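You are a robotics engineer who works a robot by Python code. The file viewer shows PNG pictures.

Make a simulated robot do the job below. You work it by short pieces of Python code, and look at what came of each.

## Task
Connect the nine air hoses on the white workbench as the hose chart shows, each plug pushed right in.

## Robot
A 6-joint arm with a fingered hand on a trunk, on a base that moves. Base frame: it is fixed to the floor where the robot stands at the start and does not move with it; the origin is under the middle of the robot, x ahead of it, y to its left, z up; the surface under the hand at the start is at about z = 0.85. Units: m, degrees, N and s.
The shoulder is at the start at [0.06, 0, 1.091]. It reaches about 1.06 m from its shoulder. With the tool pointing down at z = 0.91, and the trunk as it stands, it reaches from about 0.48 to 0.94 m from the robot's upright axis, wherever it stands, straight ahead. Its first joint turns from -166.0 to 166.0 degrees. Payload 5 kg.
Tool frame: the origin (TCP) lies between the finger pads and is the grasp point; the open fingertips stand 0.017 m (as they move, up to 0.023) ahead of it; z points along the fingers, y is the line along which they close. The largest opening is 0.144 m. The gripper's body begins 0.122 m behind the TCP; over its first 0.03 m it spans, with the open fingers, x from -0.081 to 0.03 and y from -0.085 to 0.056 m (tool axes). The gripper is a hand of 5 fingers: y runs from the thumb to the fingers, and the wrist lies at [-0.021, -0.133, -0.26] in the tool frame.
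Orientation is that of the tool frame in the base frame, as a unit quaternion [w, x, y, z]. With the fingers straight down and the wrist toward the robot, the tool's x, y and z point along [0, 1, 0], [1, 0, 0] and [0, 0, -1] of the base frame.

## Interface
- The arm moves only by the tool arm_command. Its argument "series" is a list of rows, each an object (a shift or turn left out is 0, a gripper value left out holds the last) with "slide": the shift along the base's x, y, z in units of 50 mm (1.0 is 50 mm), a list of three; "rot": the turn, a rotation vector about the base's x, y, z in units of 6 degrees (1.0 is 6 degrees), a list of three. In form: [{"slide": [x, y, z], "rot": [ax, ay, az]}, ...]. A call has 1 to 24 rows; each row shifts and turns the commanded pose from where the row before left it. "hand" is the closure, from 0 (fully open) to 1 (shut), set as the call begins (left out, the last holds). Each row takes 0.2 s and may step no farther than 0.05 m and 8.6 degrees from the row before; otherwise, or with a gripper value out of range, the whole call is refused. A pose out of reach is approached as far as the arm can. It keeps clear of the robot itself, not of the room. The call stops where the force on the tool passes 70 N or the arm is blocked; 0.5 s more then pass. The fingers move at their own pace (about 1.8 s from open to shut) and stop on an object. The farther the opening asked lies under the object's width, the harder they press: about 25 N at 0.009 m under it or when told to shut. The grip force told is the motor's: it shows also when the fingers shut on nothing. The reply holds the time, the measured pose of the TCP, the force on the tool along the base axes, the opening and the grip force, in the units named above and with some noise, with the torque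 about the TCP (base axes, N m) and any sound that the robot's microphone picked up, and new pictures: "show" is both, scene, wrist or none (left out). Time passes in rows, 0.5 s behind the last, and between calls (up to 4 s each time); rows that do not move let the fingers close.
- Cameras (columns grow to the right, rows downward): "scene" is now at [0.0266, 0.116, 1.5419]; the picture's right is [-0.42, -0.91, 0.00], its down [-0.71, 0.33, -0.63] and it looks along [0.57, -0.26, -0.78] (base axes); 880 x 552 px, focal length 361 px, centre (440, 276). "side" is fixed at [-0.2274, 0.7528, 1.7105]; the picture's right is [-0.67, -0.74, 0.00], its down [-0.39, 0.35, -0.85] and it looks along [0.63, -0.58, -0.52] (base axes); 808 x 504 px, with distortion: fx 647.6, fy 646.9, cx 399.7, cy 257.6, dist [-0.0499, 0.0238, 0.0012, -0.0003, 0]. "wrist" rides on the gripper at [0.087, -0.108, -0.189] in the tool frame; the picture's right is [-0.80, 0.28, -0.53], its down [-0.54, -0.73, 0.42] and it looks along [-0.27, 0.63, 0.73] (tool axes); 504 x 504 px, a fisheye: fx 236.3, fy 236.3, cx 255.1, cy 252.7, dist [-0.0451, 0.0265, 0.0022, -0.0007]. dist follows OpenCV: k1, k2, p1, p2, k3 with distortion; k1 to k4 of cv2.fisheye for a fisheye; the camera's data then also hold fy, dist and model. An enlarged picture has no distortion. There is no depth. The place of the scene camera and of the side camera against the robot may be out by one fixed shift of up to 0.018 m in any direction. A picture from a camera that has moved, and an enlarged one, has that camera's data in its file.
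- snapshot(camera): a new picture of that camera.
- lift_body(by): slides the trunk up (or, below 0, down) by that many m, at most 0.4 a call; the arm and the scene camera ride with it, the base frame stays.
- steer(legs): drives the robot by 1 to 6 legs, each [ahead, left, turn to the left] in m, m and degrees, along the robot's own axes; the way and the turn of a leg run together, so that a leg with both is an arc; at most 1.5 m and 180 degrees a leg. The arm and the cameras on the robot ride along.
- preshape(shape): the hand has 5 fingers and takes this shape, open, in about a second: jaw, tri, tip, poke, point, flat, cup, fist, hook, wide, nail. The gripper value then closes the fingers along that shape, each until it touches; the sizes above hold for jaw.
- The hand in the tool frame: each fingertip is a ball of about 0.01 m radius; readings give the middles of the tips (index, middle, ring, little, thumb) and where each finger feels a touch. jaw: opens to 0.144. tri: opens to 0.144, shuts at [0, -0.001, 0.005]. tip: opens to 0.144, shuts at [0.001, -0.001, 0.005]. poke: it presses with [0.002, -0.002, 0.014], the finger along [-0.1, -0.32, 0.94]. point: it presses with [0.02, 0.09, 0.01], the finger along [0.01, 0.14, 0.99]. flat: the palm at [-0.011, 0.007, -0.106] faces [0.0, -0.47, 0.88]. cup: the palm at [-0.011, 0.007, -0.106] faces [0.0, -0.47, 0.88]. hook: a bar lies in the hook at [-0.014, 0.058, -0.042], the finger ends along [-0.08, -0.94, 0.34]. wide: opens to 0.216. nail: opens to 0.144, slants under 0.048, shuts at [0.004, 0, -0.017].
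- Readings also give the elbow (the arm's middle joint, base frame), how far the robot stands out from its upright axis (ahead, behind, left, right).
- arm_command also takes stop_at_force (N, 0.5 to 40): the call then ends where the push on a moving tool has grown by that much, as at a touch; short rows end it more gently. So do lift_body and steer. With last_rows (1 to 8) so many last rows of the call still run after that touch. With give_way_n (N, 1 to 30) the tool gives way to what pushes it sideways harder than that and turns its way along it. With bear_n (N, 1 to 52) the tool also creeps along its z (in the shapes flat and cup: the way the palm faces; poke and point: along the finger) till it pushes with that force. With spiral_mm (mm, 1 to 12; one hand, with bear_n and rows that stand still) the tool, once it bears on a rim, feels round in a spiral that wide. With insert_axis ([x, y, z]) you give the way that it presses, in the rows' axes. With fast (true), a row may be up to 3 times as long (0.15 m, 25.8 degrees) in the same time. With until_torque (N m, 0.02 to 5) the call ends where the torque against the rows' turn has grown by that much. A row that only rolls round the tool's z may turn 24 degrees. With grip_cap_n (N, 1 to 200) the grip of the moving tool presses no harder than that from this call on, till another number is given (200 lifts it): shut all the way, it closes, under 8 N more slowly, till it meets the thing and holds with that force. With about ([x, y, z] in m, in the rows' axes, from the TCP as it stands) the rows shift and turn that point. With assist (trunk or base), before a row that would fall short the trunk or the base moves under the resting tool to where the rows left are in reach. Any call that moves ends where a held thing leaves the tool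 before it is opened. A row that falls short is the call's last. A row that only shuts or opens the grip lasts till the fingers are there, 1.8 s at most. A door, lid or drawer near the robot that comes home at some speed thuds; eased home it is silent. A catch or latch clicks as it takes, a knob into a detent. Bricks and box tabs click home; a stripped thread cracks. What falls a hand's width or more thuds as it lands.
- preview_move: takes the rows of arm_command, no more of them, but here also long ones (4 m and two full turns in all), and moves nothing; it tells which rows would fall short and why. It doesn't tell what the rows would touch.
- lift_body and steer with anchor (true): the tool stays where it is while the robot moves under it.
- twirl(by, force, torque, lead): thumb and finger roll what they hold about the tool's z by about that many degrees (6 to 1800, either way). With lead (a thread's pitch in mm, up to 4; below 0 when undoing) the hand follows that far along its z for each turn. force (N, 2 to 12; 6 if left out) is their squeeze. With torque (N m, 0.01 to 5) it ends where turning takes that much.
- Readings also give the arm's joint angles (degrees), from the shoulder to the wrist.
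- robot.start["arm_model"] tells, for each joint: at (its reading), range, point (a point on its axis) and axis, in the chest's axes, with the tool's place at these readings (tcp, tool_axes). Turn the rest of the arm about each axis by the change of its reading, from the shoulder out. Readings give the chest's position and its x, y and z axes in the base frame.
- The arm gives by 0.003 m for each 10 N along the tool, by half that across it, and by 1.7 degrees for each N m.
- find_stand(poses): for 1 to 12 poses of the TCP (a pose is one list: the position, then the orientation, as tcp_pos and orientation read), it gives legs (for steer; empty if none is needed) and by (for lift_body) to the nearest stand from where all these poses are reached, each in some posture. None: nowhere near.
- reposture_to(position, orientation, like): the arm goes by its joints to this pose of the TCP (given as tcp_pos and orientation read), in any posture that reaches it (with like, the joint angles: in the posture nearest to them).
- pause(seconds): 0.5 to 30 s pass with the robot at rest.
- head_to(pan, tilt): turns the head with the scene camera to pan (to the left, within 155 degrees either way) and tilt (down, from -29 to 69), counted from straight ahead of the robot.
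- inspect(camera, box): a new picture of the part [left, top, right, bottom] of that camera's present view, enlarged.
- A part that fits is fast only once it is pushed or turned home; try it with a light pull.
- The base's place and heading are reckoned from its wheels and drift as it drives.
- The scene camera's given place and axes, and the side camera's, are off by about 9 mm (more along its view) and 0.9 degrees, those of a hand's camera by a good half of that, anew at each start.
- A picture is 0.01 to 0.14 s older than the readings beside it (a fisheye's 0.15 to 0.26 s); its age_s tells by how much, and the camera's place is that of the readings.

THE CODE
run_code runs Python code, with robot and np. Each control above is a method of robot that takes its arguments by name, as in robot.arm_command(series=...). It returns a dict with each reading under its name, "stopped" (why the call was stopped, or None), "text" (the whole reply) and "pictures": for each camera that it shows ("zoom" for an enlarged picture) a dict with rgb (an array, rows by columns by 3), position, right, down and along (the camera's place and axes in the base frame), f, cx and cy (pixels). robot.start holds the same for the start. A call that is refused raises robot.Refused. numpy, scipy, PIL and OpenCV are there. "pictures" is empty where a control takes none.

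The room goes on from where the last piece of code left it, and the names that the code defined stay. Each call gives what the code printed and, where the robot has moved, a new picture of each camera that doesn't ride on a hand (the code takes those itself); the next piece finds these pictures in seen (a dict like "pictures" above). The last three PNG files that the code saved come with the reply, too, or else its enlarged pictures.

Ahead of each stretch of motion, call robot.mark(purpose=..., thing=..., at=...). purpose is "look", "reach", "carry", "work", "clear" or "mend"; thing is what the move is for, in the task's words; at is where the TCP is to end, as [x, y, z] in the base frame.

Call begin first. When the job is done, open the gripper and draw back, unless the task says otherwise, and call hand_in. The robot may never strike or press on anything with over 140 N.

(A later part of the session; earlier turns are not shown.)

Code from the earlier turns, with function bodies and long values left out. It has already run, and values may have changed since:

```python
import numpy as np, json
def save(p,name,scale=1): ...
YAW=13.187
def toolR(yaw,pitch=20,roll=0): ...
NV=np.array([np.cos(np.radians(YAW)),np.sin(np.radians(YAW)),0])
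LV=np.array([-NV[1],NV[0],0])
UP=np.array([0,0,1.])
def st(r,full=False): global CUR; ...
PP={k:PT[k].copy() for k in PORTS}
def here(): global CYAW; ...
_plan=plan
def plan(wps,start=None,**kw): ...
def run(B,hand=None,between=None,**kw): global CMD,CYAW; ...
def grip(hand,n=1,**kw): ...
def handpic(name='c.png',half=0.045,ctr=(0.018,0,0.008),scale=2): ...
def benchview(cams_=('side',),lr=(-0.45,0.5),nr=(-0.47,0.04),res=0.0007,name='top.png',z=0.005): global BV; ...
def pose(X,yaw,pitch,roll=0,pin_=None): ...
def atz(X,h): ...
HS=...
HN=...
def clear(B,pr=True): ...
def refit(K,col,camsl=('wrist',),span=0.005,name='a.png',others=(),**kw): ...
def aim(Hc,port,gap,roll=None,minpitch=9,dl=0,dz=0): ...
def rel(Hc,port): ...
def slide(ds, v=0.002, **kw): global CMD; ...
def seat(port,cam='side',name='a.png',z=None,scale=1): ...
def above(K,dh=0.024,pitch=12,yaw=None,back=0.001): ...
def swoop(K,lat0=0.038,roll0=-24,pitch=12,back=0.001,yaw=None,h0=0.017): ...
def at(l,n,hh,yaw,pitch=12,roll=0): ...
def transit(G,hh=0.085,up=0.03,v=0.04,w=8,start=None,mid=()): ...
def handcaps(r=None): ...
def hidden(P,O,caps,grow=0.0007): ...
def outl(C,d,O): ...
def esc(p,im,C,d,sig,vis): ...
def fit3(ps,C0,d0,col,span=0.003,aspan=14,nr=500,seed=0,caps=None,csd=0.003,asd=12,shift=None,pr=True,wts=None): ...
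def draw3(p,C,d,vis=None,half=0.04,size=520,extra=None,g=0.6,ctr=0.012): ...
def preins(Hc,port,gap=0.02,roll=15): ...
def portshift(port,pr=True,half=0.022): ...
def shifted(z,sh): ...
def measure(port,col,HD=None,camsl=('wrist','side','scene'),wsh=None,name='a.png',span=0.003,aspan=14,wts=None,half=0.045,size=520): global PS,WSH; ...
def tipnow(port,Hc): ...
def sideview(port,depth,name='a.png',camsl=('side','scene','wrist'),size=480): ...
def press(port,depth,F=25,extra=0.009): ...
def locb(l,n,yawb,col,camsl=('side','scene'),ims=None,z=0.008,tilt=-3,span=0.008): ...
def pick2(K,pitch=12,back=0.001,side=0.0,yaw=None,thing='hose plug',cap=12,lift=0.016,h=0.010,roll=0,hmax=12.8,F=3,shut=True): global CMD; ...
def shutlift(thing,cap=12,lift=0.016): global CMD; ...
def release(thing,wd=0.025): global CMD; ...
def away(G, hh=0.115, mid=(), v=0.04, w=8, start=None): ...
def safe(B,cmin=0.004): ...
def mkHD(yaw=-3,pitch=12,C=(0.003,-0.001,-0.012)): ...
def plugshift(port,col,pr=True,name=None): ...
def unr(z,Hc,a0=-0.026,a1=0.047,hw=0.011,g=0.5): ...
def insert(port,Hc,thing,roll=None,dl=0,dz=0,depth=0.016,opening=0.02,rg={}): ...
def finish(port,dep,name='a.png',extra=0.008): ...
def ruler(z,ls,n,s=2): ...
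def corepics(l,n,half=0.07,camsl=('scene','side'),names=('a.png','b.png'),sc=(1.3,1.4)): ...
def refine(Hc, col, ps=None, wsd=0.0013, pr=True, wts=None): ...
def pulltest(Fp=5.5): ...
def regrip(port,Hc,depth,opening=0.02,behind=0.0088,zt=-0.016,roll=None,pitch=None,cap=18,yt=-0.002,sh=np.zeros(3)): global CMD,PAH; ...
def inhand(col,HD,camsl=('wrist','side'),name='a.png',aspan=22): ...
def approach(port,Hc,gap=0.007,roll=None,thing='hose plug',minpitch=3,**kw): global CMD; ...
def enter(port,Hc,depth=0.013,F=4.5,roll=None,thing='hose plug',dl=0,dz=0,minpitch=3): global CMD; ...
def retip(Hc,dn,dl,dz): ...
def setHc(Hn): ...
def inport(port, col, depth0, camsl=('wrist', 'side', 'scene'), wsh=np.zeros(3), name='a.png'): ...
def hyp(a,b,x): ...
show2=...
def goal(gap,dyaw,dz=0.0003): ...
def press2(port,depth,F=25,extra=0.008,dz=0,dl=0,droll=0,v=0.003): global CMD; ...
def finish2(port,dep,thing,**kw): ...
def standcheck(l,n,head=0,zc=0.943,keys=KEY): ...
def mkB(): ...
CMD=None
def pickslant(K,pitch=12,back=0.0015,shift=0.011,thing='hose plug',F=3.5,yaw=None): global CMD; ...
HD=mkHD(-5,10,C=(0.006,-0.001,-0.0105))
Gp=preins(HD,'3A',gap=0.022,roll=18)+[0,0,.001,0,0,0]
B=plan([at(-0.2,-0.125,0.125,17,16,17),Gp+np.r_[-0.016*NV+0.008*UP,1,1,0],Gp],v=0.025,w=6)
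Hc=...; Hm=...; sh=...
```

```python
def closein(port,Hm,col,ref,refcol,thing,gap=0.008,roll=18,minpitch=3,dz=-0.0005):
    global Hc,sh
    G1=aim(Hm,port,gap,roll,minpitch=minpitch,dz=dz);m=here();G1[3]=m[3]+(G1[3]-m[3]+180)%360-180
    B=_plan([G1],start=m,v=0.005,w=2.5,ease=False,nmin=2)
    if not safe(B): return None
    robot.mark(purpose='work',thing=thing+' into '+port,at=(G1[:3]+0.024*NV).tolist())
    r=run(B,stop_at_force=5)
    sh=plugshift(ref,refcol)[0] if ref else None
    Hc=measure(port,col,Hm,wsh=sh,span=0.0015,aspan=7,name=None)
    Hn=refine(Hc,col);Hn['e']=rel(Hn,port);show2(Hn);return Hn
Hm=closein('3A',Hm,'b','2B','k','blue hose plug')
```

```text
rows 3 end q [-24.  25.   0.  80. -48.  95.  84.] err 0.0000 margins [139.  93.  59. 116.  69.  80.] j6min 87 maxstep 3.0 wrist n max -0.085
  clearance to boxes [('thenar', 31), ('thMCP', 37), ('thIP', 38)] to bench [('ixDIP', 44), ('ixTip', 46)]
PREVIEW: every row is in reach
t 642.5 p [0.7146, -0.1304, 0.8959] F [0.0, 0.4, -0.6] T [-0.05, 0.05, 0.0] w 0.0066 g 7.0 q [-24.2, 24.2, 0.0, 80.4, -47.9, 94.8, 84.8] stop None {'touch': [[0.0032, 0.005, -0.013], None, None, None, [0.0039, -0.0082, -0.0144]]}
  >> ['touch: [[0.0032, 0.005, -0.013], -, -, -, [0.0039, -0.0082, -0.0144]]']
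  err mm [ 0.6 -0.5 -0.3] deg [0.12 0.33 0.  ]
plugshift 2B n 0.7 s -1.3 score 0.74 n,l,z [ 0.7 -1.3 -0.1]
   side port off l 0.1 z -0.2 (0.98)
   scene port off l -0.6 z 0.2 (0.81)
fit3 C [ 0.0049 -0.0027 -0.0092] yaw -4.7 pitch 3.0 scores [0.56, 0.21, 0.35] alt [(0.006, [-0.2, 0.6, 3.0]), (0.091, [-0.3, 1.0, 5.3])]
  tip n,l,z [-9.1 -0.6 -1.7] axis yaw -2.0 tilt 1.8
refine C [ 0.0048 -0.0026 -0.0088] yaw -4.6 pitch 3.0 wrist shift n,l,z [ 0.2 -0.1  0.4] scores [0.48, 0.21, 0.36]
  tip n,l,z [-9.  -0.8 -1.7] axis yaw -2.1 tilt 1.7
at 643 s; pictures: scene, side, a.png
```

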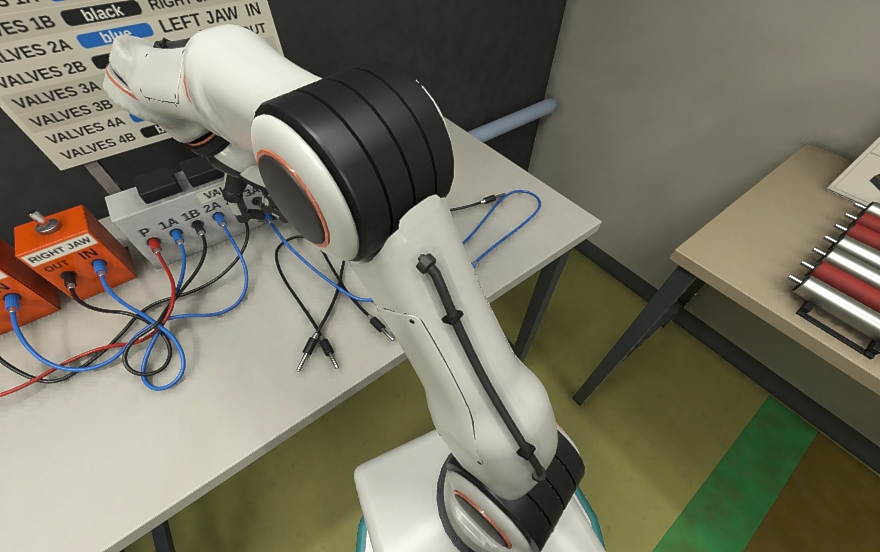

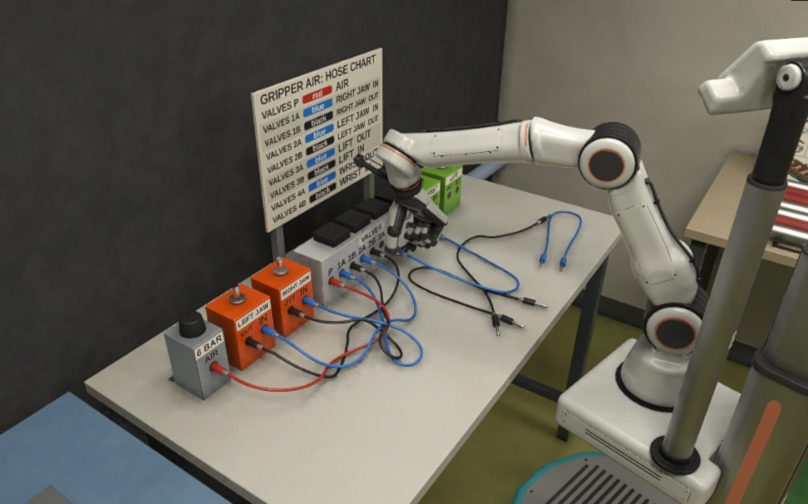

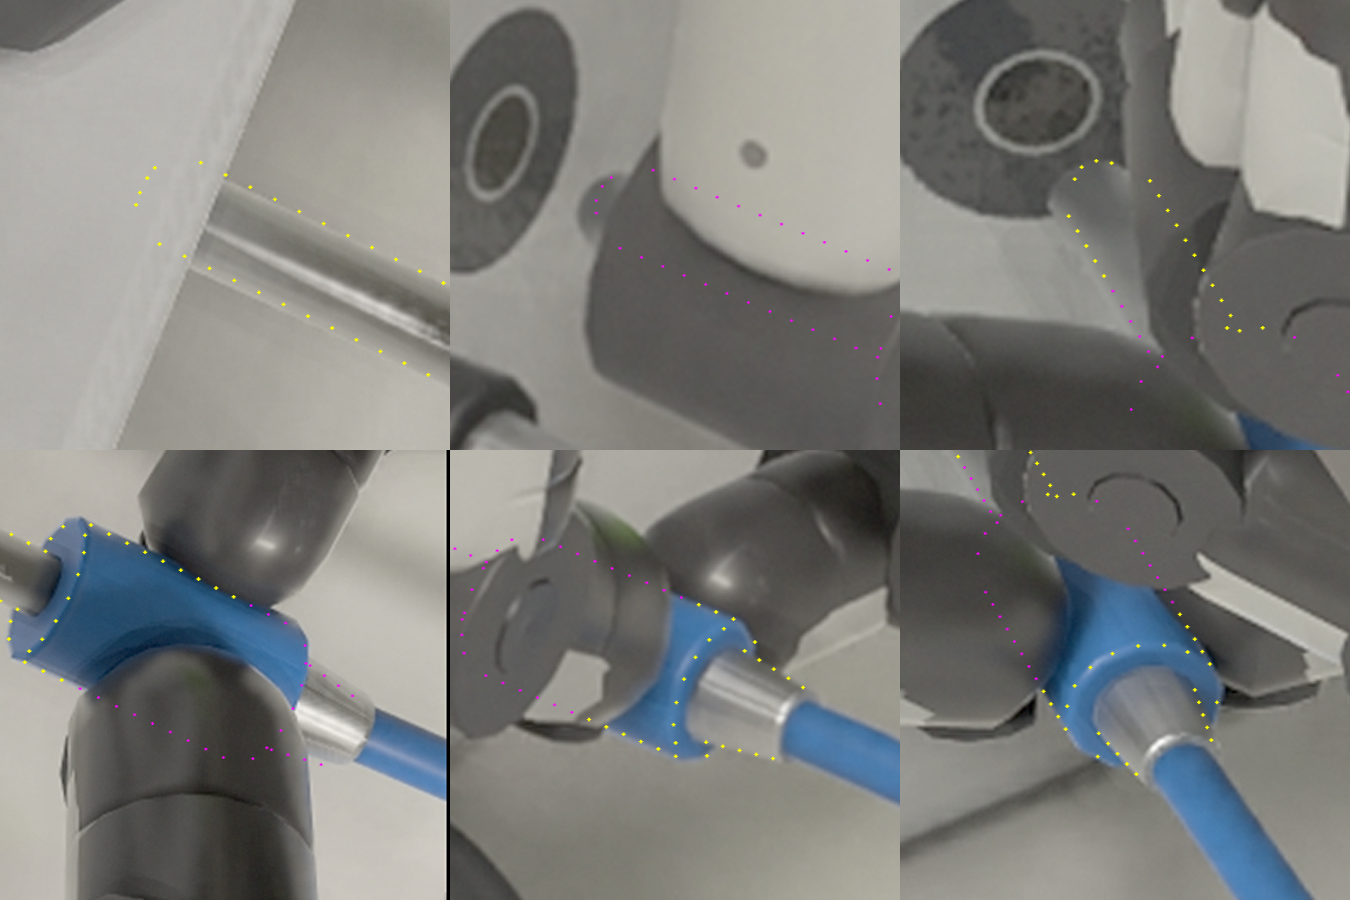

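```python
Hn=setHc(retip(Hm,0.4,0.8,0.0));Hn['e']=rel(Hn,'3A')
def enter2(port,Hn,depth=0.016,dyaw=0,dpitch=0,dz=0.0002,dl=0,F=6):
    global CMD
    m=here();tipT=Hn['tip'];s=Hn.get('dl',np.zeros(3));gap=-Hn['e'][0]/1000
    def goal(g,f):
        G=m.copy();G[3]+=dyaw*f;G[4]+=dpitch*f;G[:3]=PP[port]-g*NV+dz*UP+dl*LV-toolR(*G[3:])@tipT-s;return G
    G1=goal(min(0.003,gap-0.002),0.4);G2=goal(-depth,1)
    B=np.vstack([_plan([G1],start=m,v=0.003,w=2.5,ease=False,nmin=2),_plan([G2],start=G1,v=0.003,ease=False)[1:]])
    if clear(B)<0.002: print('TOO CLOSE');return None
    r=run(B,stop_at_force=F);CMD=None;e=tipnow(port,Hn);sideview(port,e[0]/1000,name='a.png');return e
e=enter2('3A',Hn,dyaw=1,dpitch=-0.5)
```

```text
tip n,l,z [-9.   0.  -1.8] axis yaw -1.3 tilt 1.7
  clearance to boxes [('thenar', 10), ('thMCP', 12), ('ixMCP', 13)] to bench [('ixDIP', 44), ('ixTip', 45)]
t 645.8 p [0.7327, -0.1253, 0.8977] F [-0.4, -0.6, 0.8] T [0.02, 0.0, -0.02] w 0.0067 g 13.9 q [-23.7, 28.1, 0.0, 74.3, -49.0, 97.8, 81.4] stop stopped in row 10: the force on the tool changed by as much as was asked; the commanded pose now lies on the row's line, as far along as the tool got {'touch': [[0.0025, 0.0056, -0.0127], None, None, None, [0.0032, -0.0079, -0.0128]]}
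  >> ['touch: [[0.0025, 0.0056, -0.0127], -, -, -, [0.0032, -0.0079, -0.0128]]']
  tip n,l,z [ 9.7  1.4 -0.8] F n,l,z [-0.5 -0.5  0.8]
at 646 s; pictures: scene, side, a.png
```

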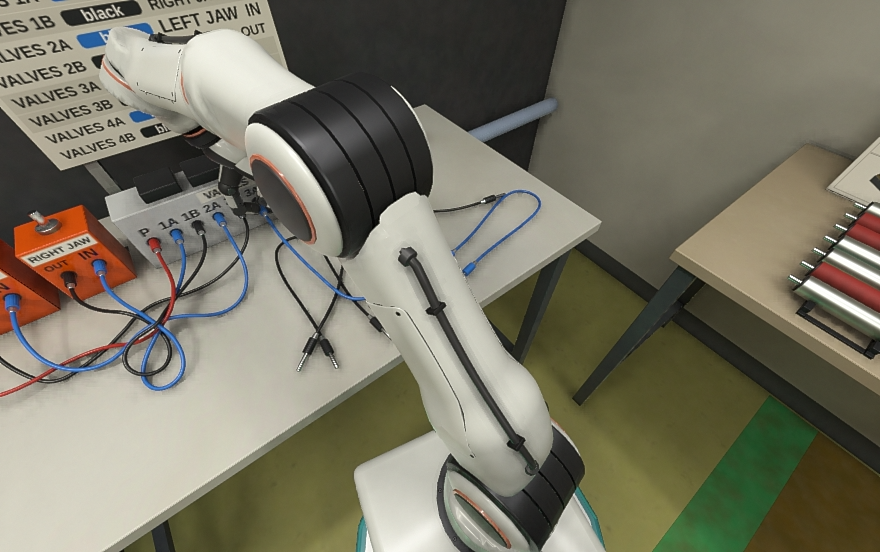

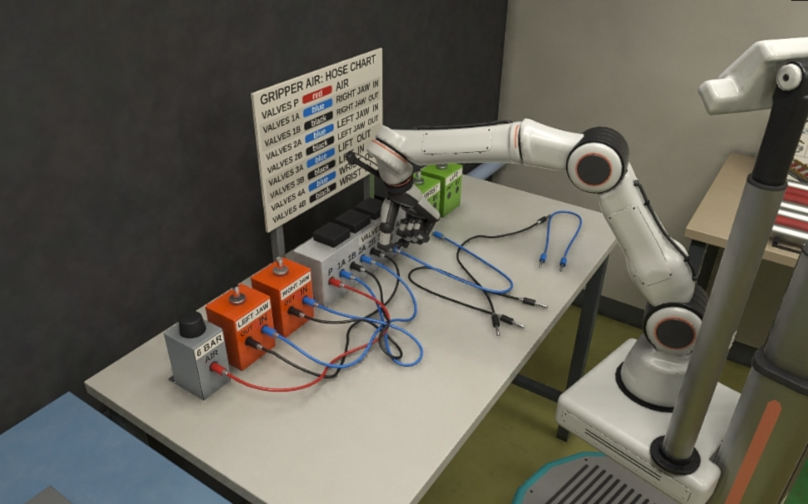

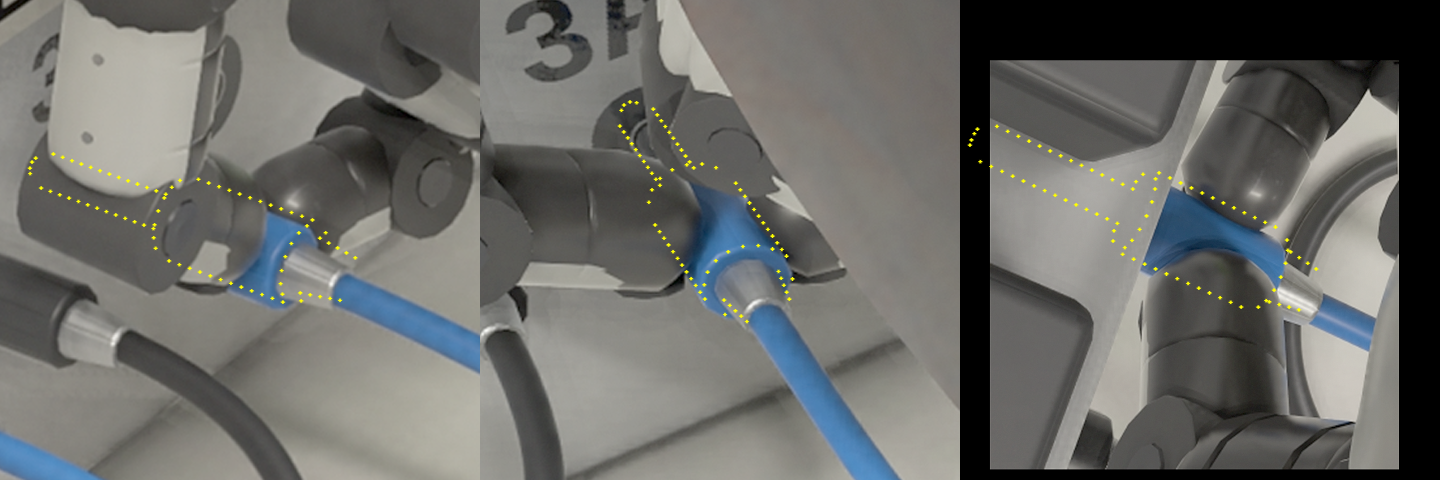

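```python
r=slide([(0.0005,-0.0013,0.001),(0.0055,0,0)],v=0.002,stop_at_force=7)
e=tipnow('3A',Hn)
sh2=plugshift('2B','k')[0]
d2,Cp,dp=inport('3A','b',e[0]/1000,wsh=sh)
```

```text
t 646.9 p [0.7389, -0.1247, 0.8989] F [-4.8, -1.5, 0.8] T [0.02, -0.04, -0.04] w 0.0057 g 15.9 q [-23.5, 29.0, 0.0, 73.0, -49.2, 98.2, 80.4] stop None {'touch': [[0.0021, 0.0054, -0.0113], None, None, None, [0.0015, -0.0076, -0.0124]]}
  >> ['touch: [[0.0021, 0.0054, -0.0113], -, -, -, [0.0015, -0.0076, -0.0124]]']
  err mm [0.1 0.5 0.2] deg [ 0.56 -0.14  0.01]
  moved n,l,z [ 6.2 -0.9  1.2] F n,l,z [-5.  -0.3  0.8]
  tip n,l,z [15.9  1.1  0.3] F n,l,z [-5.  -0.3  0.8]
plugshift 2B n -5.0 s -5.0 score 0.00 n,l,z [-4.7 -5.   1.7]
inport depth 15.9 yaw 0.7 tilt 2.3 centre off l,z [-0.3 -1.2] [np.float64(0.48), np.float64(0.48), np.float64(0.48), np.float64(0.43)]
at 647 s; pictures: scene, side, a.png
```

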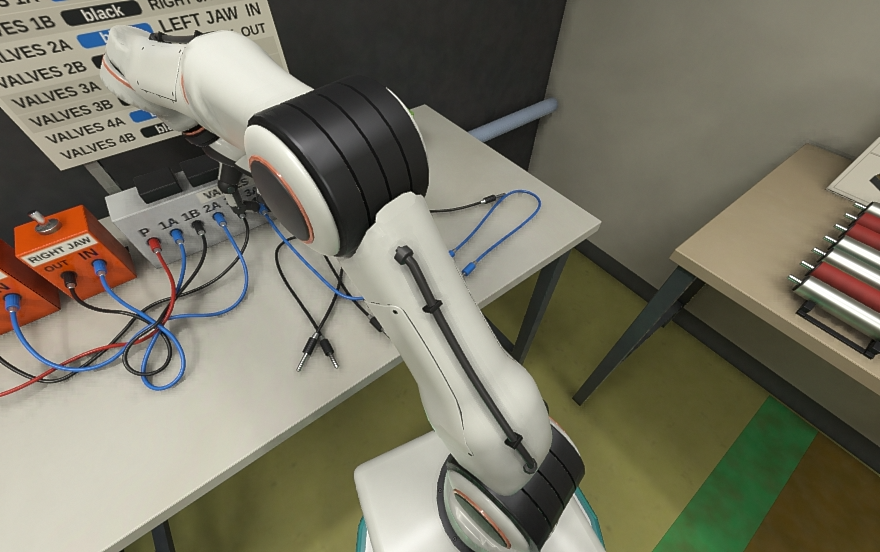

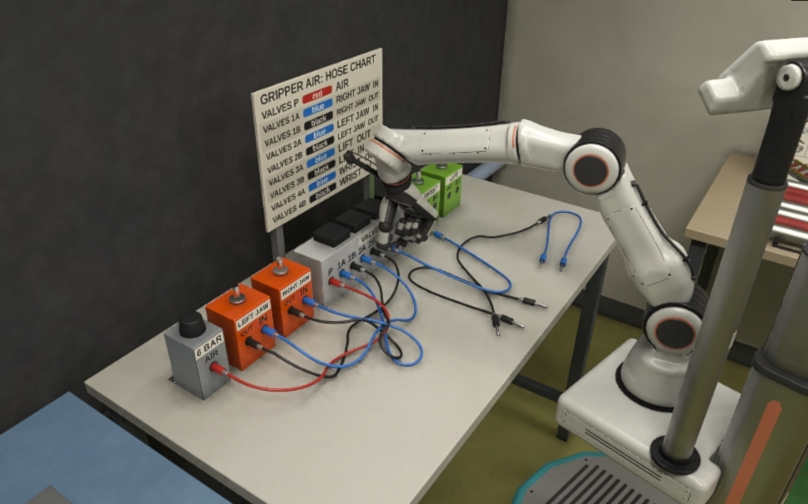

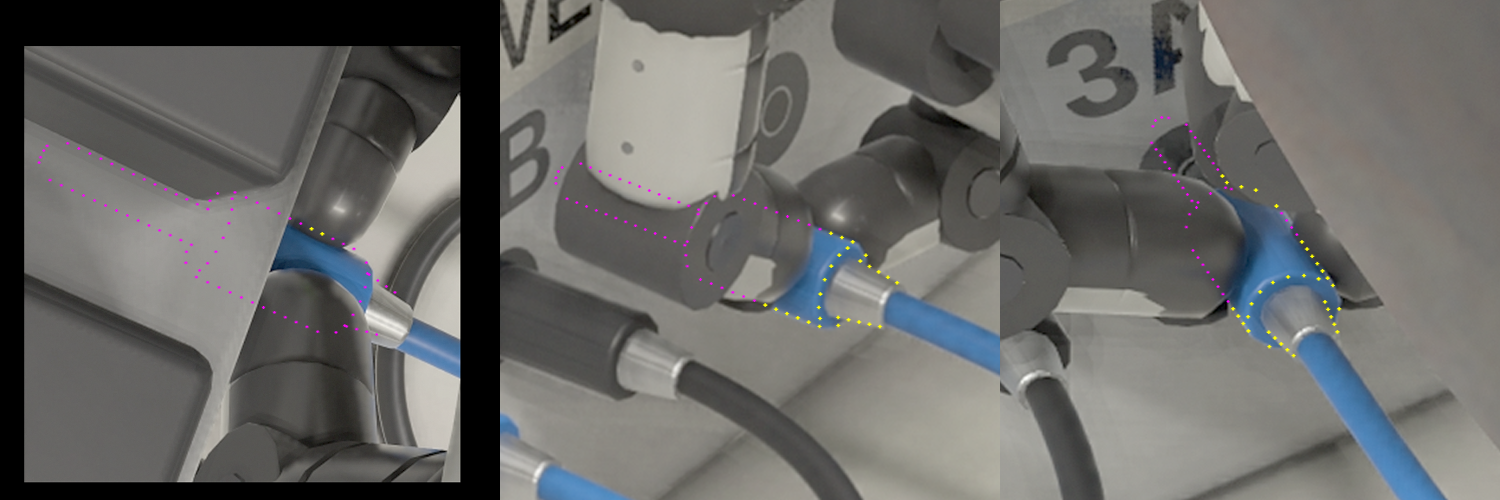

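```python
dep=0.0152
r=regrip('3A',Hn,dep,behind=0.0096,zt=-0.0160,cap=15,pitch=11,roll=19.5)
sh2,sc,_=plugshift('2B','k')
d2,Cp,dp=inport('3A','b',dep,wsh=sh2)
```

```text
t 649.3 p [0.7191, -0.1291, 0.8932] F [-0.5, -0.2, -0.7] T [0.0, 0.0, 0.0] w 0.0215 g 0.0 q [-24.0, 18.9, 0.0, 89.1, -43.7, 80.3, 91.6] stop None {}
  err mm [-0.3 -1.8  0.6] deg [0.07 0.19 0.1 ]
t 650.6 p [0.7191, -0.1292, 0.8929] F [-0.3, -0.8, 0.4] T [0.0, -0.03, -0.03] w 0.0033 g 15.3 q [-24.0, 19.1, 0.0, 88.9, -43.8, 80.6, 91.5] stop None {'touch': [[0.0061, 0.0033, -0.016], None, None, None, [0.0045, -0.0051, -0.0162]]}
  tips [0.0054, 0.01, -0.0157] [0.003, -0.0138, -0.0183] ['touch: [[0.0061, 0.0033, -0.016], -, -, -, [0.0045, -0.0051, -0.0162]]']
  port axis in tool [ 0.0045 -0.0036 -0.015 ]
plugshift 2B n -1.4 s -1.3 score 0.74 n,l,z [-1.4 -1.3  0.1]
inport depth 16.1 yaw 0.4 tilt 2.0 centre off l,z [-0.2 -1. ] [np.float64(0.75), np.float64(0.75), np.float64(0.75), np.float64(0.75)]
at 651 s; pictures: scene, side, a.png
```

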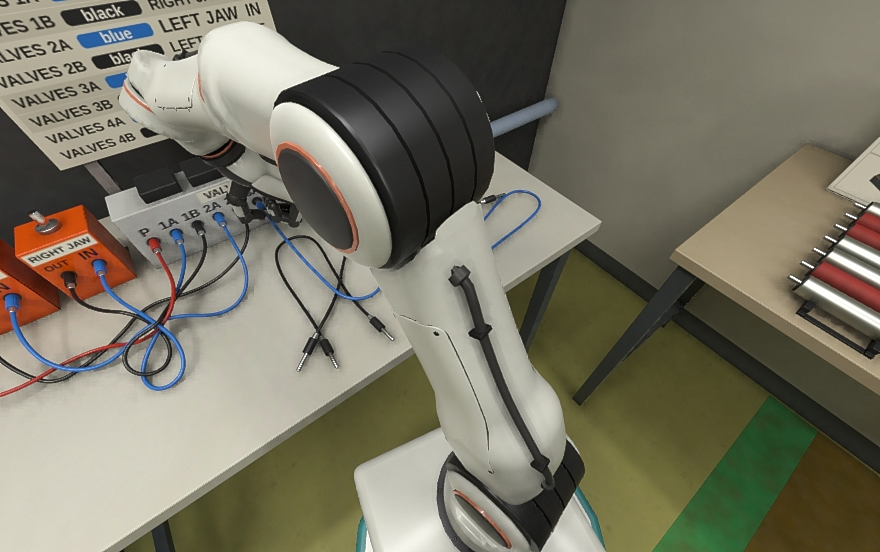

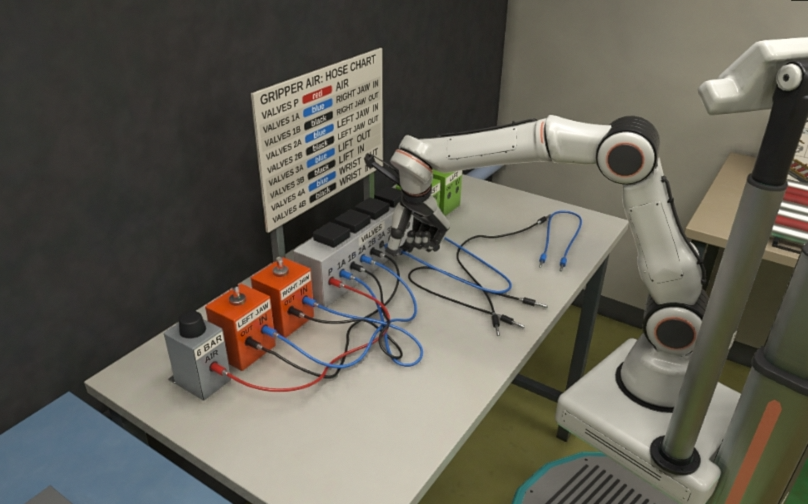

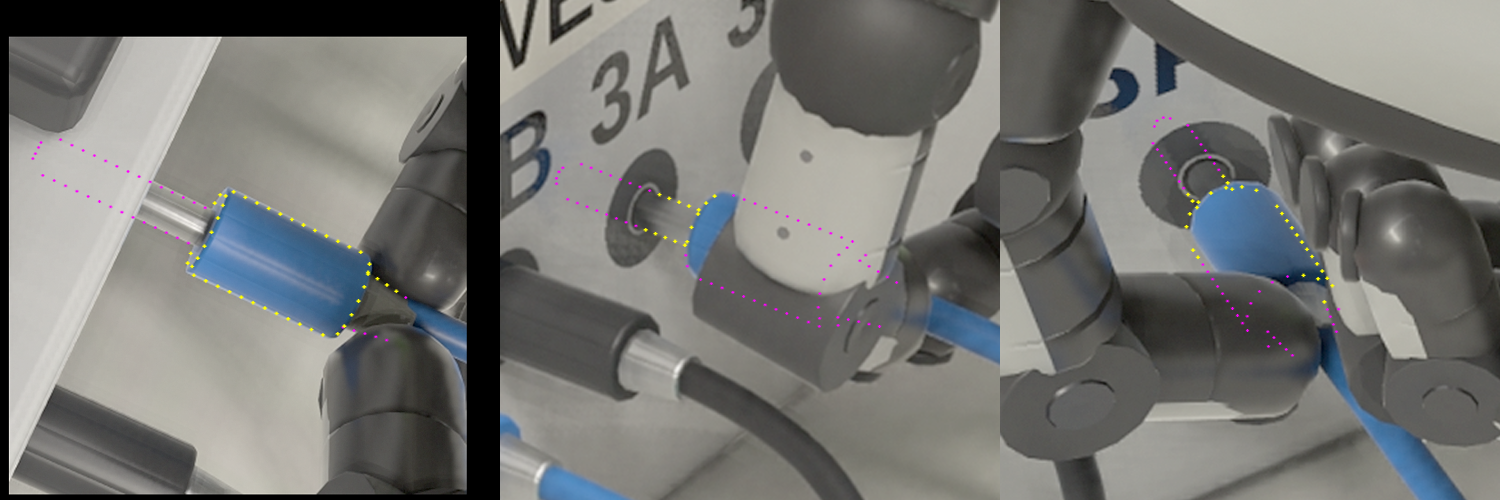

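```python
sn=finish2('3A',0.0148,'blue hose plug',dz=0.0005,dl=0.0003)
sh2,sc,_=plugshift('2B','k'); sh3,sc,_=plugshift('3A','b')
o=benchview(('side','wrist'),lr=(-0.65,-0.1),nr=(-0.42,0.04),res=0.0006)
```

```text
t 652.6 p [0.7366, -0.1228, 0.8919] F [-15.1, -5.1, 0.5] T [0.08, -0.22, -0.14] w 0.0037 g 14.9 q [-23.8, 22.1, 0.0, 84.8, -44.1, 82.0, 90.6] stop None {'touch': [[0.0058, 0.0038, -0.0158], None, None, None, [0.0017, -0.0043, -0.0175]], 'heard': 'snap'}
  >> ['touch: [[0.0058, 0.0038, -0.0158], -, -, -, [0.0017, -0.0043, -0.0175]]', 'heard: snap']
  err mm [-4.4  0.8 -1.5] deg [-0.34 -0.04  0.15]
  moved n,l,z [18.5  2.1 -1. ] F n,l,z [-15.9  -1.4   0.5]
snap True
t 653.7 p [0.7333, -0.1239, 0.894] F [3.6, 0.3, 0.0] T [-0.02, 0.1, 0.01] w 0.0034 g 14.7 q [-23.9, 21.3, 0.0, 85.7, -44.1, 81.6, 90.6] stop None {'touch': [[0.0053, 0.0034, -0.0168], None, None, None, [0.0034, -0.0056, -0.0183]]}
  >> ['touch: [[0.0053, 0.0034, -0.0168], -, -, -, [0.0034, -0.0056, -0.0183]]']
  err mm [6.1 1.1 2.1] deg [0.37 0.07 0.07]
  moved n,l,z [-3.5 -0.3  2.1] F n,l,z [ 3.6 -0.5  0. ]
pull 3.6
plugshift 2B n -1.5 s -0.4 score 0.86 n,l,z [-1.5 -0.4  0.2]
plugshift 3A n -1.4 s -0.9 score 0.71 n,l,z [-1.4 -0.9  0.4]
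at 654 s; pictures: scene, side, a.png, top0.png, top1.png
```

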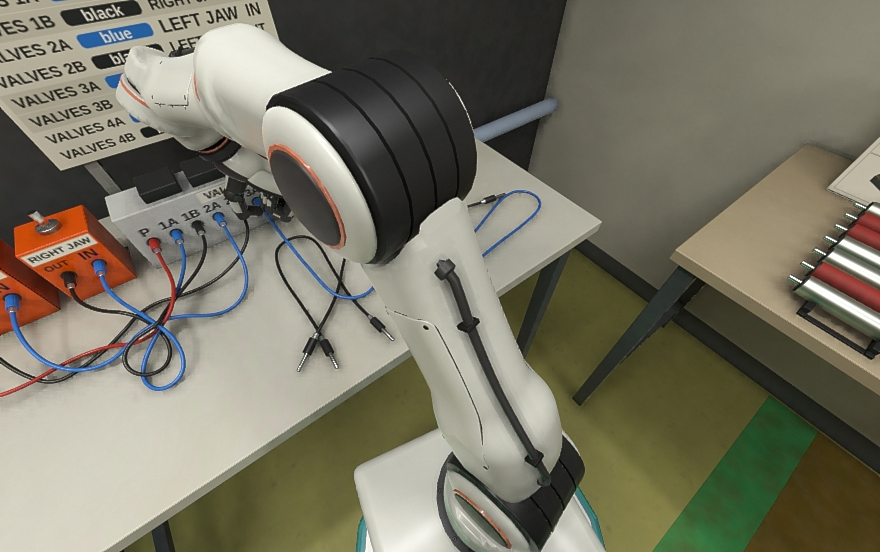

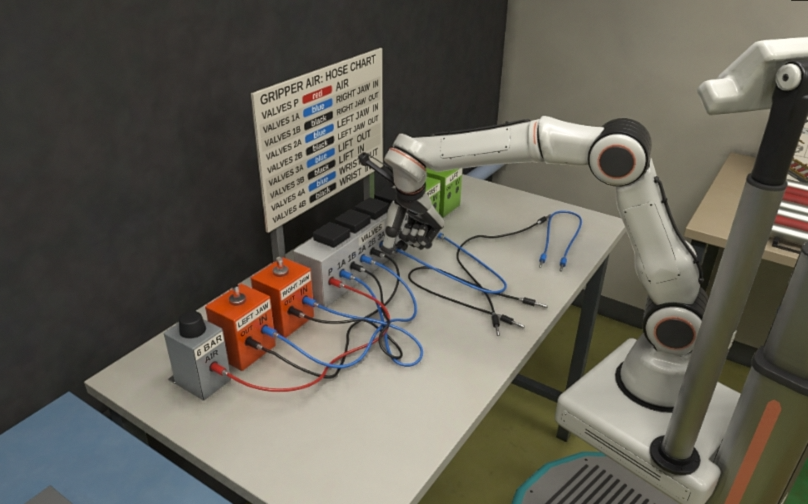

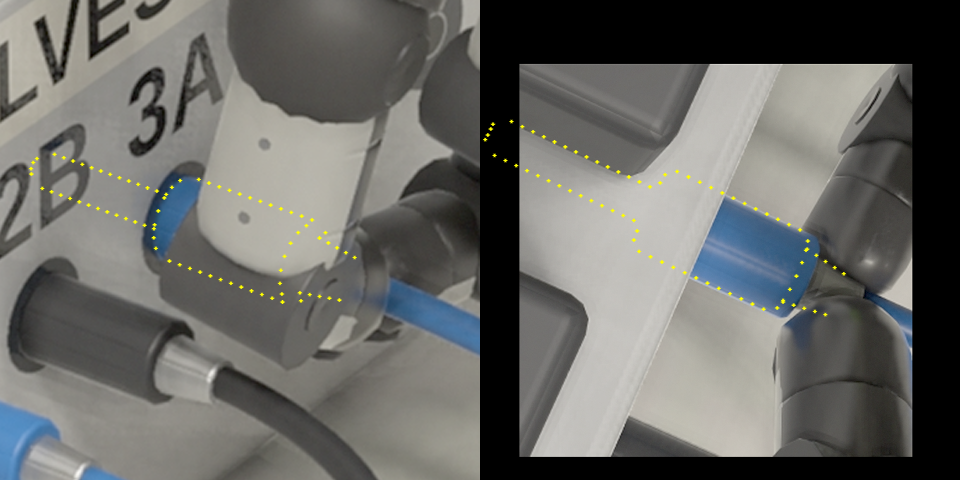

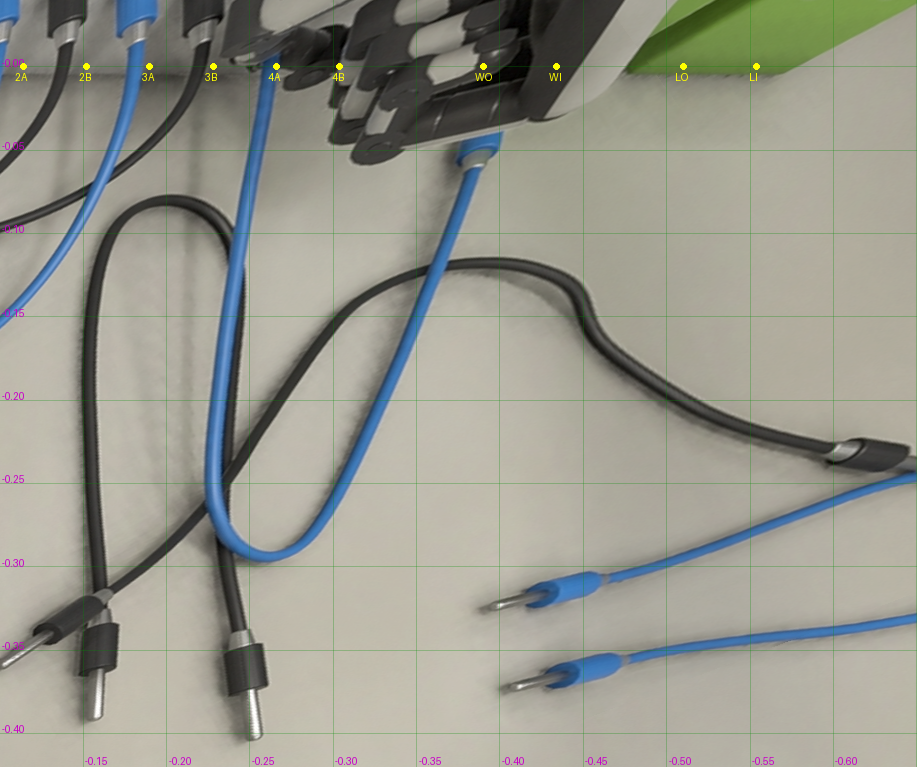

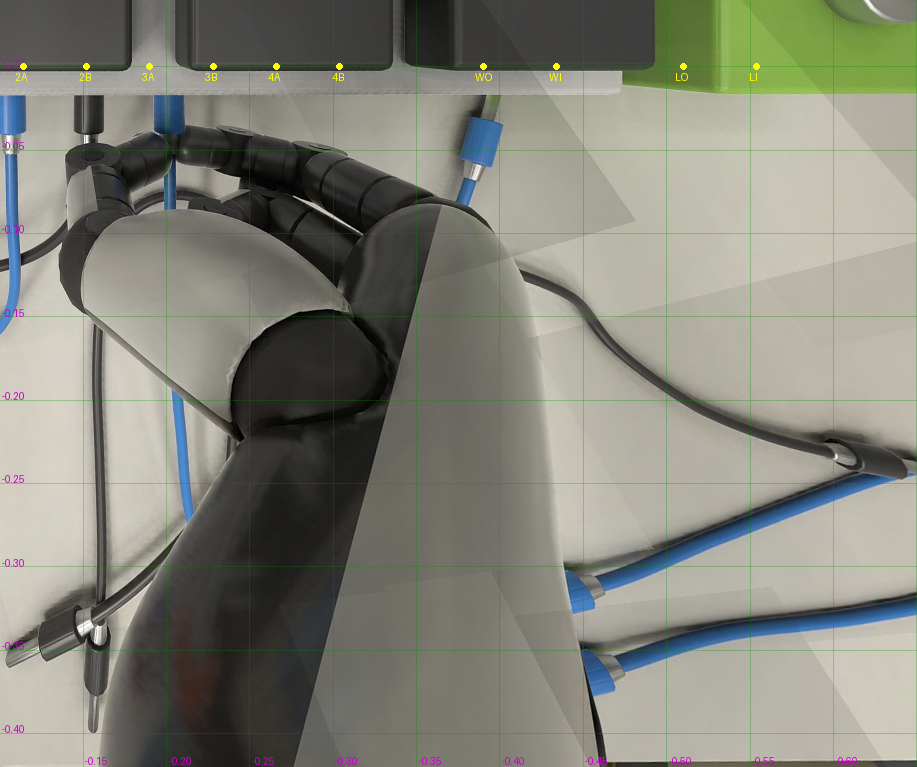

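```python
ims=[]
K=locb(-0.387,-0.044,-16,'b',camsl=('wrist','side'),ims=ims,z=0.008,tilt=-5,span=0.006)
save(np.hstack(ims),'c.png',1.5)
G=pose(atz(K[0],0.042)-0.003*NV,K[1],14,0)
def mkB():
    m=here();return plan([m+np.r_[-0.005*NV+0.016*UP,0,0,0],m+np.r_[-0.018*NV+0.036*UP-0.02*LV,-1,0,-1],G+np.r_[-0.008*NV+0.04*UP+0.05*LV,4,0,6],G+np.r_[0.012*UP+0.003*LV,0,0,0],G],v=0.035,w=6,start=m)
B=mkB()
if safe(B):
    release('blue hose plug in 3A',0.026)
    B=mkB();robot.mark(purpose='reach',thing='blue hose plug for LIFT OUT',at=G[:3].tolist());r=run(B)
    K2=refit(K,'b',camsl=('wrist','side'),span=0.005)
    seat('3A',name='b.png',scale=0.6)
```

```text
loc [ 0.7719 -0.3198  0.8587] yaw -6.7 tilt -4.6 score 0.34 bench [-0.3857 -0.0442  0.0079]
rows 9 end q [-15.  26.   0.  86. -67.  90. 104.] err 0.0000 margins [140.  92.  58.  96.  72.  68.] j6min 82 maxstep 4.0 wrist n max -0.079
  clearance to boxes [('thIP', 20), ('thenar', 21), ('thMCP', 24)] to bench [('thIP', 32), ('thTip', 32)]
PREVIEW: every row is in reach
t 654.9 p [0.7322, -0.1235, 0.8925] F [0.2, -1.0, -0.3] T [-0.01, -0.02, 0.01] w 0.0273 g 0.1 q [-23.9, 21.2, 0.0, 86.0, -44.0, 81.5, 90.6] stop None {}
  tips [0.0031, 0.0231, -0.0157] [0.0024, -0.0251, -0.0181] []
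t 657.3 p [0.7703, -0.3225, 0.8771] F [0.5, 0.5, 0.6] T [-0.01, 0.01, -0.03] w 0.027 g 0.0 q [-14.8, 25.9, 0.0, 86.4, -67.3, 89.6, 103.7] stop None {}
  err mm [ 0.9 -1.   1.2] deg [ 0.02  0.27 -0.08]
refit [ 0.7727 -0.3209  0.8568] -7.2 -5.3 score 0.38 moved mm [ 0.8 -1.1 -1.8] bench [-0.387  -0.0436  0.0061]
at 657 s; pictures: scene, side, c.png, a.png, b.png
```

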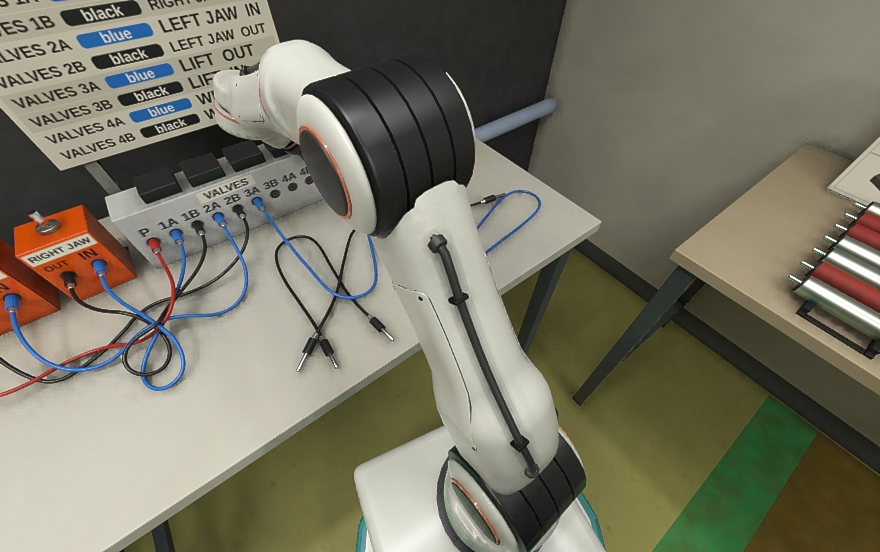

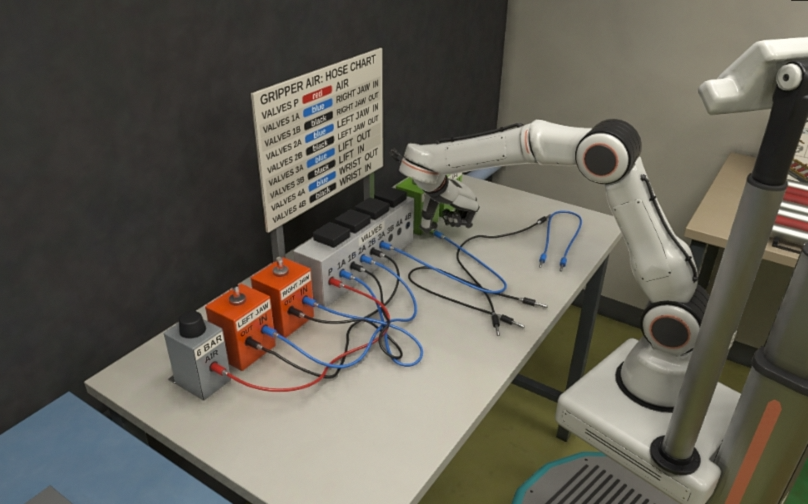

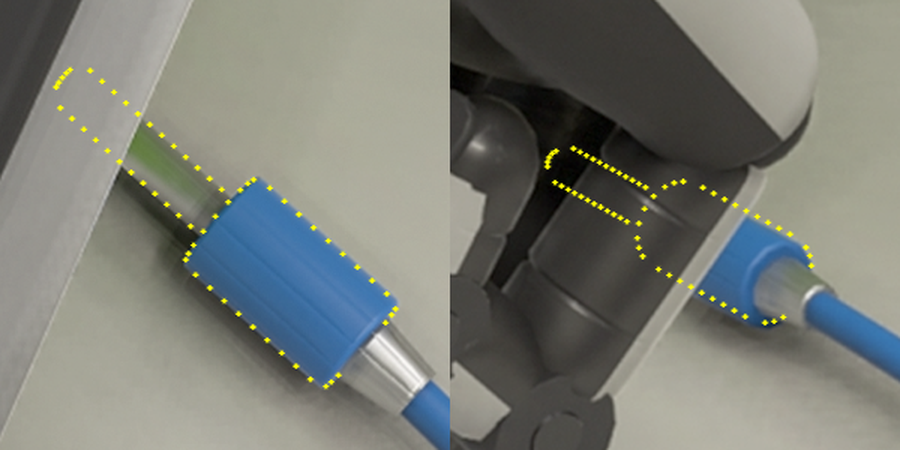

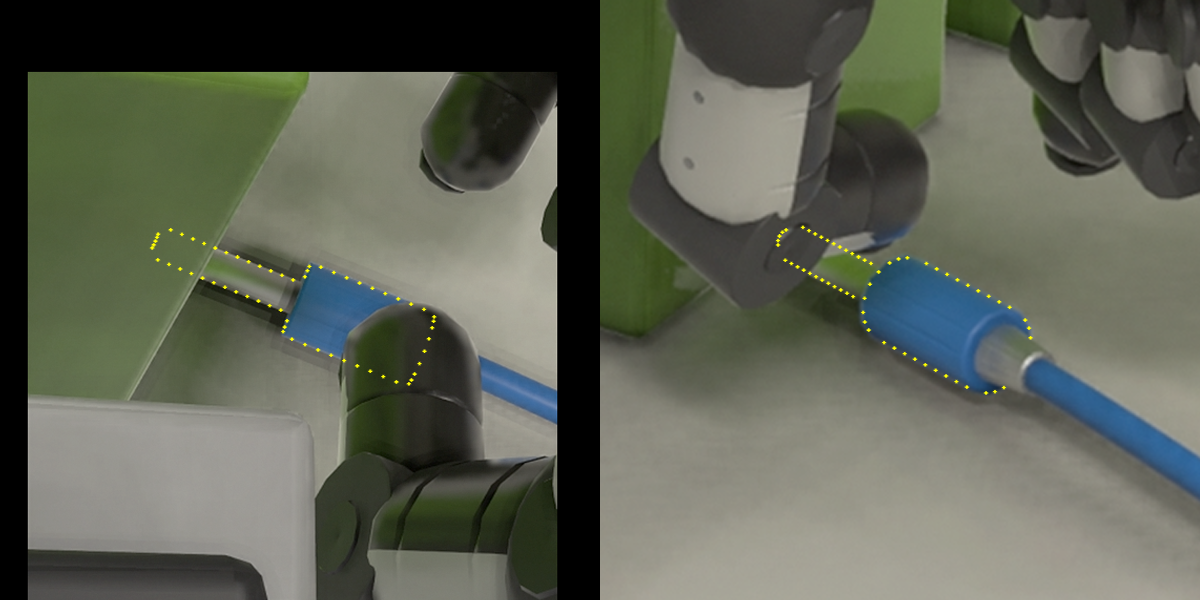

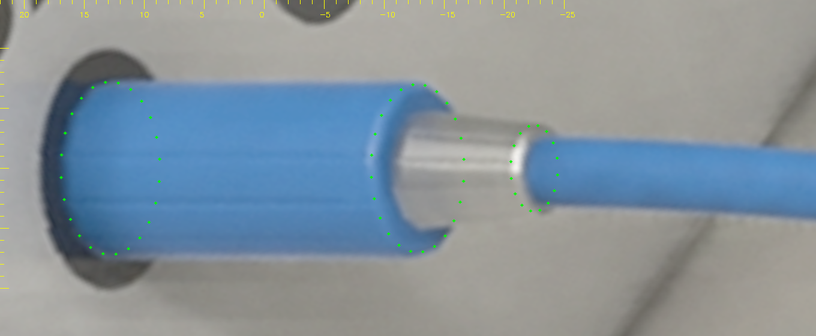

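```python
c=clear([pose(atz(K2[0],0.008),K2[1]+2,15,0)])
if c>0.006:
    ok=pick2(K2,pitch=15,back=0.001,yaw=K2[1]+2,thing='blue hose plug for LIFT OUT',shut=False)
```

```text
clearance to boxes [('thIP', 18), ('thenar', 20), ('thMCP', 22)] to bench [('thIP', -3), ('thTip', -2)]
t 659.9 p [0.7721, -0.3229, 0.8451] F [0.1, 1.2, 1.9] T [0.03, -0.01, 0.01] w 0.0264 g 0.0 q [-14.7, 27.3, 0.0, 89.1, -66.3, 84.3, 108.2] stop stopped in row 10: the force on the tool changed by as much as was asked; the commanded pose now lies on the row's line, as far along as the tool got {'touch': [None, None, None, None, [-0.0017, -0.0164, -0.0059]]}
  >> ['touch: [-, -, -, -, [-0.0017, -0.0164, -0.0059]]']
  tip heights [10.2, 12.4] pinch off [-0.3 -1.1]
at 660 s; pictures: scene, side, a.png
```

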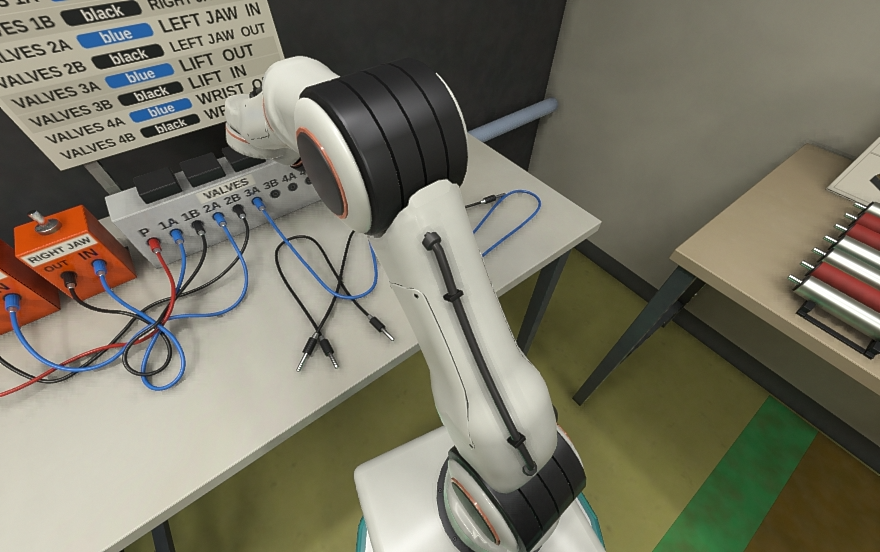

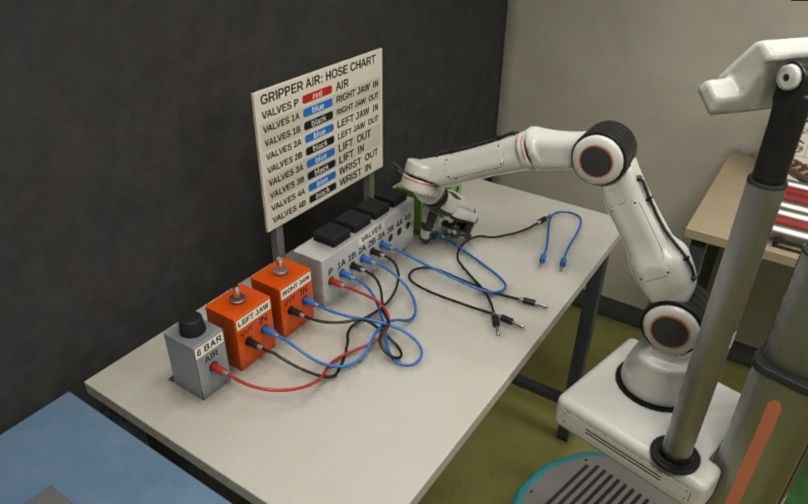

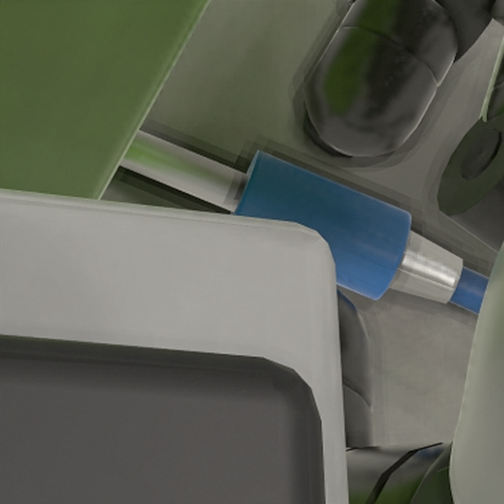

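```python
r=grip(1.0,n=4,grip_cap_n=5,bear_n=3);CMD=None
if r['gripper_width']>0.004:
    HD=mkHD(-3,12,C=(0.005,-0.001,-0.0115))
    Gp=preins(HD,'LO',gap=0.022,roll=15)
    m=here();robot.mark(purpose='carry',thing='blue hose plug to LIFT OUT',at=Gp[:3].tolist())
    r=run(plan([m+np.r_[-0.004*NV+0.008*UP,0,0,0],m+np.r_[-0.012*NV+0.02*UP,0,0,0]],v=0.008),grip_cap_n=14)
    handpic('c.png',half=0.045,ctr=(0.012,-0.005,-0.012),scale=1)
    if CUR['gripper_width']>0.004:
        B=plan([at(-0.42,-0.085,0.06,0,14,6),at(-0.485,-0.088,0.066,8,13,12),Gp+np.r_[-0.012*NV+0.002*UP+0.002*LV,-1,0,0],Gp],v=0.022,w=5)
        if safe(B):
            r=run(B,grip_cap_n=16)
            Hc=measure('LO','b',HD,name='b.png')
            Hm=refine(Hc,'b');Hm['e']=rel(Hm,'LO');show2(Hm)
```

```text
t 662.0 p [0.7724, -0.3233, 0.843] F [-0.4, -0.3, 3.8] T [0.03, 0.0, -0.01] w 0.0101 g 5.0 q [-14.6, 27.4, 0.0, 89.1, -66.4, 84.2, 108.3] stop None {'touch': [[0.0013, 0.0062, -0.013], None, None, None, [0.0019, -0.0093, -0.0139]]}
  tips [0.0043, 0.0126, -0.0153] [0.0028, -0.0181, -0.0178] ['touch: [[0.0013, 0.0062, -0.013], -, -, -, [0.0019, -0.0093, -0.0139]]']
t 663.3 p [0.7612, -0.3259, 0.8631] F [0.2, -0.4, 0.3] T [-0.01, -0.01, 0.01] w 0.0083 g 6.6 q [-14.7, 24.3, 0.0, 90.7, -66.6, 85.6, 106.8] stop None {'touch': [[0.0043, 0.0057, -0.0139], None, None, None, [0.0026, -0.0085, -0.0151]]}
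  >> ['touch: [[0.0043, 0.0057, -0.0139], -, -, -, [0.0026, -0.0085, -0.0151]]']
  err mm [0.5 0.2 0.1] deg [0. 0. 0.]
rows 9 end q [  7.  20.   0.  87. -41.  69.  69.] err 0.0000 margins [149.  93.  49.  98.  79.  65.] j6min 67 maxstep 7.0 wrist n max -0.094
  clearance to boxes [('thIP', 31), ('thenar', 32), ('thMCP', 35)] to bench [('thIP', 19), ('thTip', 19)]
PREVIEW: every row is in reach
t 665.7 p [0.7784, -0.4427, 0.8966] F [0.5, 0.9, -0.6] T [0.03, -0.01, -0.03] w 0.0084 g 7.4 q [6.5, 20.3, 0.0, 87.3, -40.8, 68.8, 68.4] stop None {'touch': [[0.0043, 0.0062, -0.0136], None, None, None, [0.0033, -0.0089, -0.0157]]}
  >> ['touch: [[0.0043, 0.0062, -0.0136], -, -, -, [0.0033, -0.0089, -0.0157]]']
  err mm [ 0.   1.  -0.1] deg [ 0.35 -0.14 -0.02]
portshift n -0.9 s -1.2 score 0.46 graze 2.3
   side port off l -0.1 z -0.2 (0.98)
fit3 C [ 0.0044 -0.0028 -0.012 ] yaw 1.0 pitch 10.5 scores [0.6, 0.21, 0.19] alt []
  tip n,l,z [-22.4  -0.3   1. ] axis yaw -3.9 tilt 0.3
refine C [ 0.0042 -0.0022 -0.0108] yaw 1.0 pitch 9.8 wrist shift n,l,z [ 0.3 -1.   0.6] scores [0.5, 0.23, 0.3]
  tip n,l,z [-22.1  -1.6   0.8] axis yaw -4.0 tilt 1.0
at 668 s; pictures: scene, side, c.png, b.png, a.png
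```

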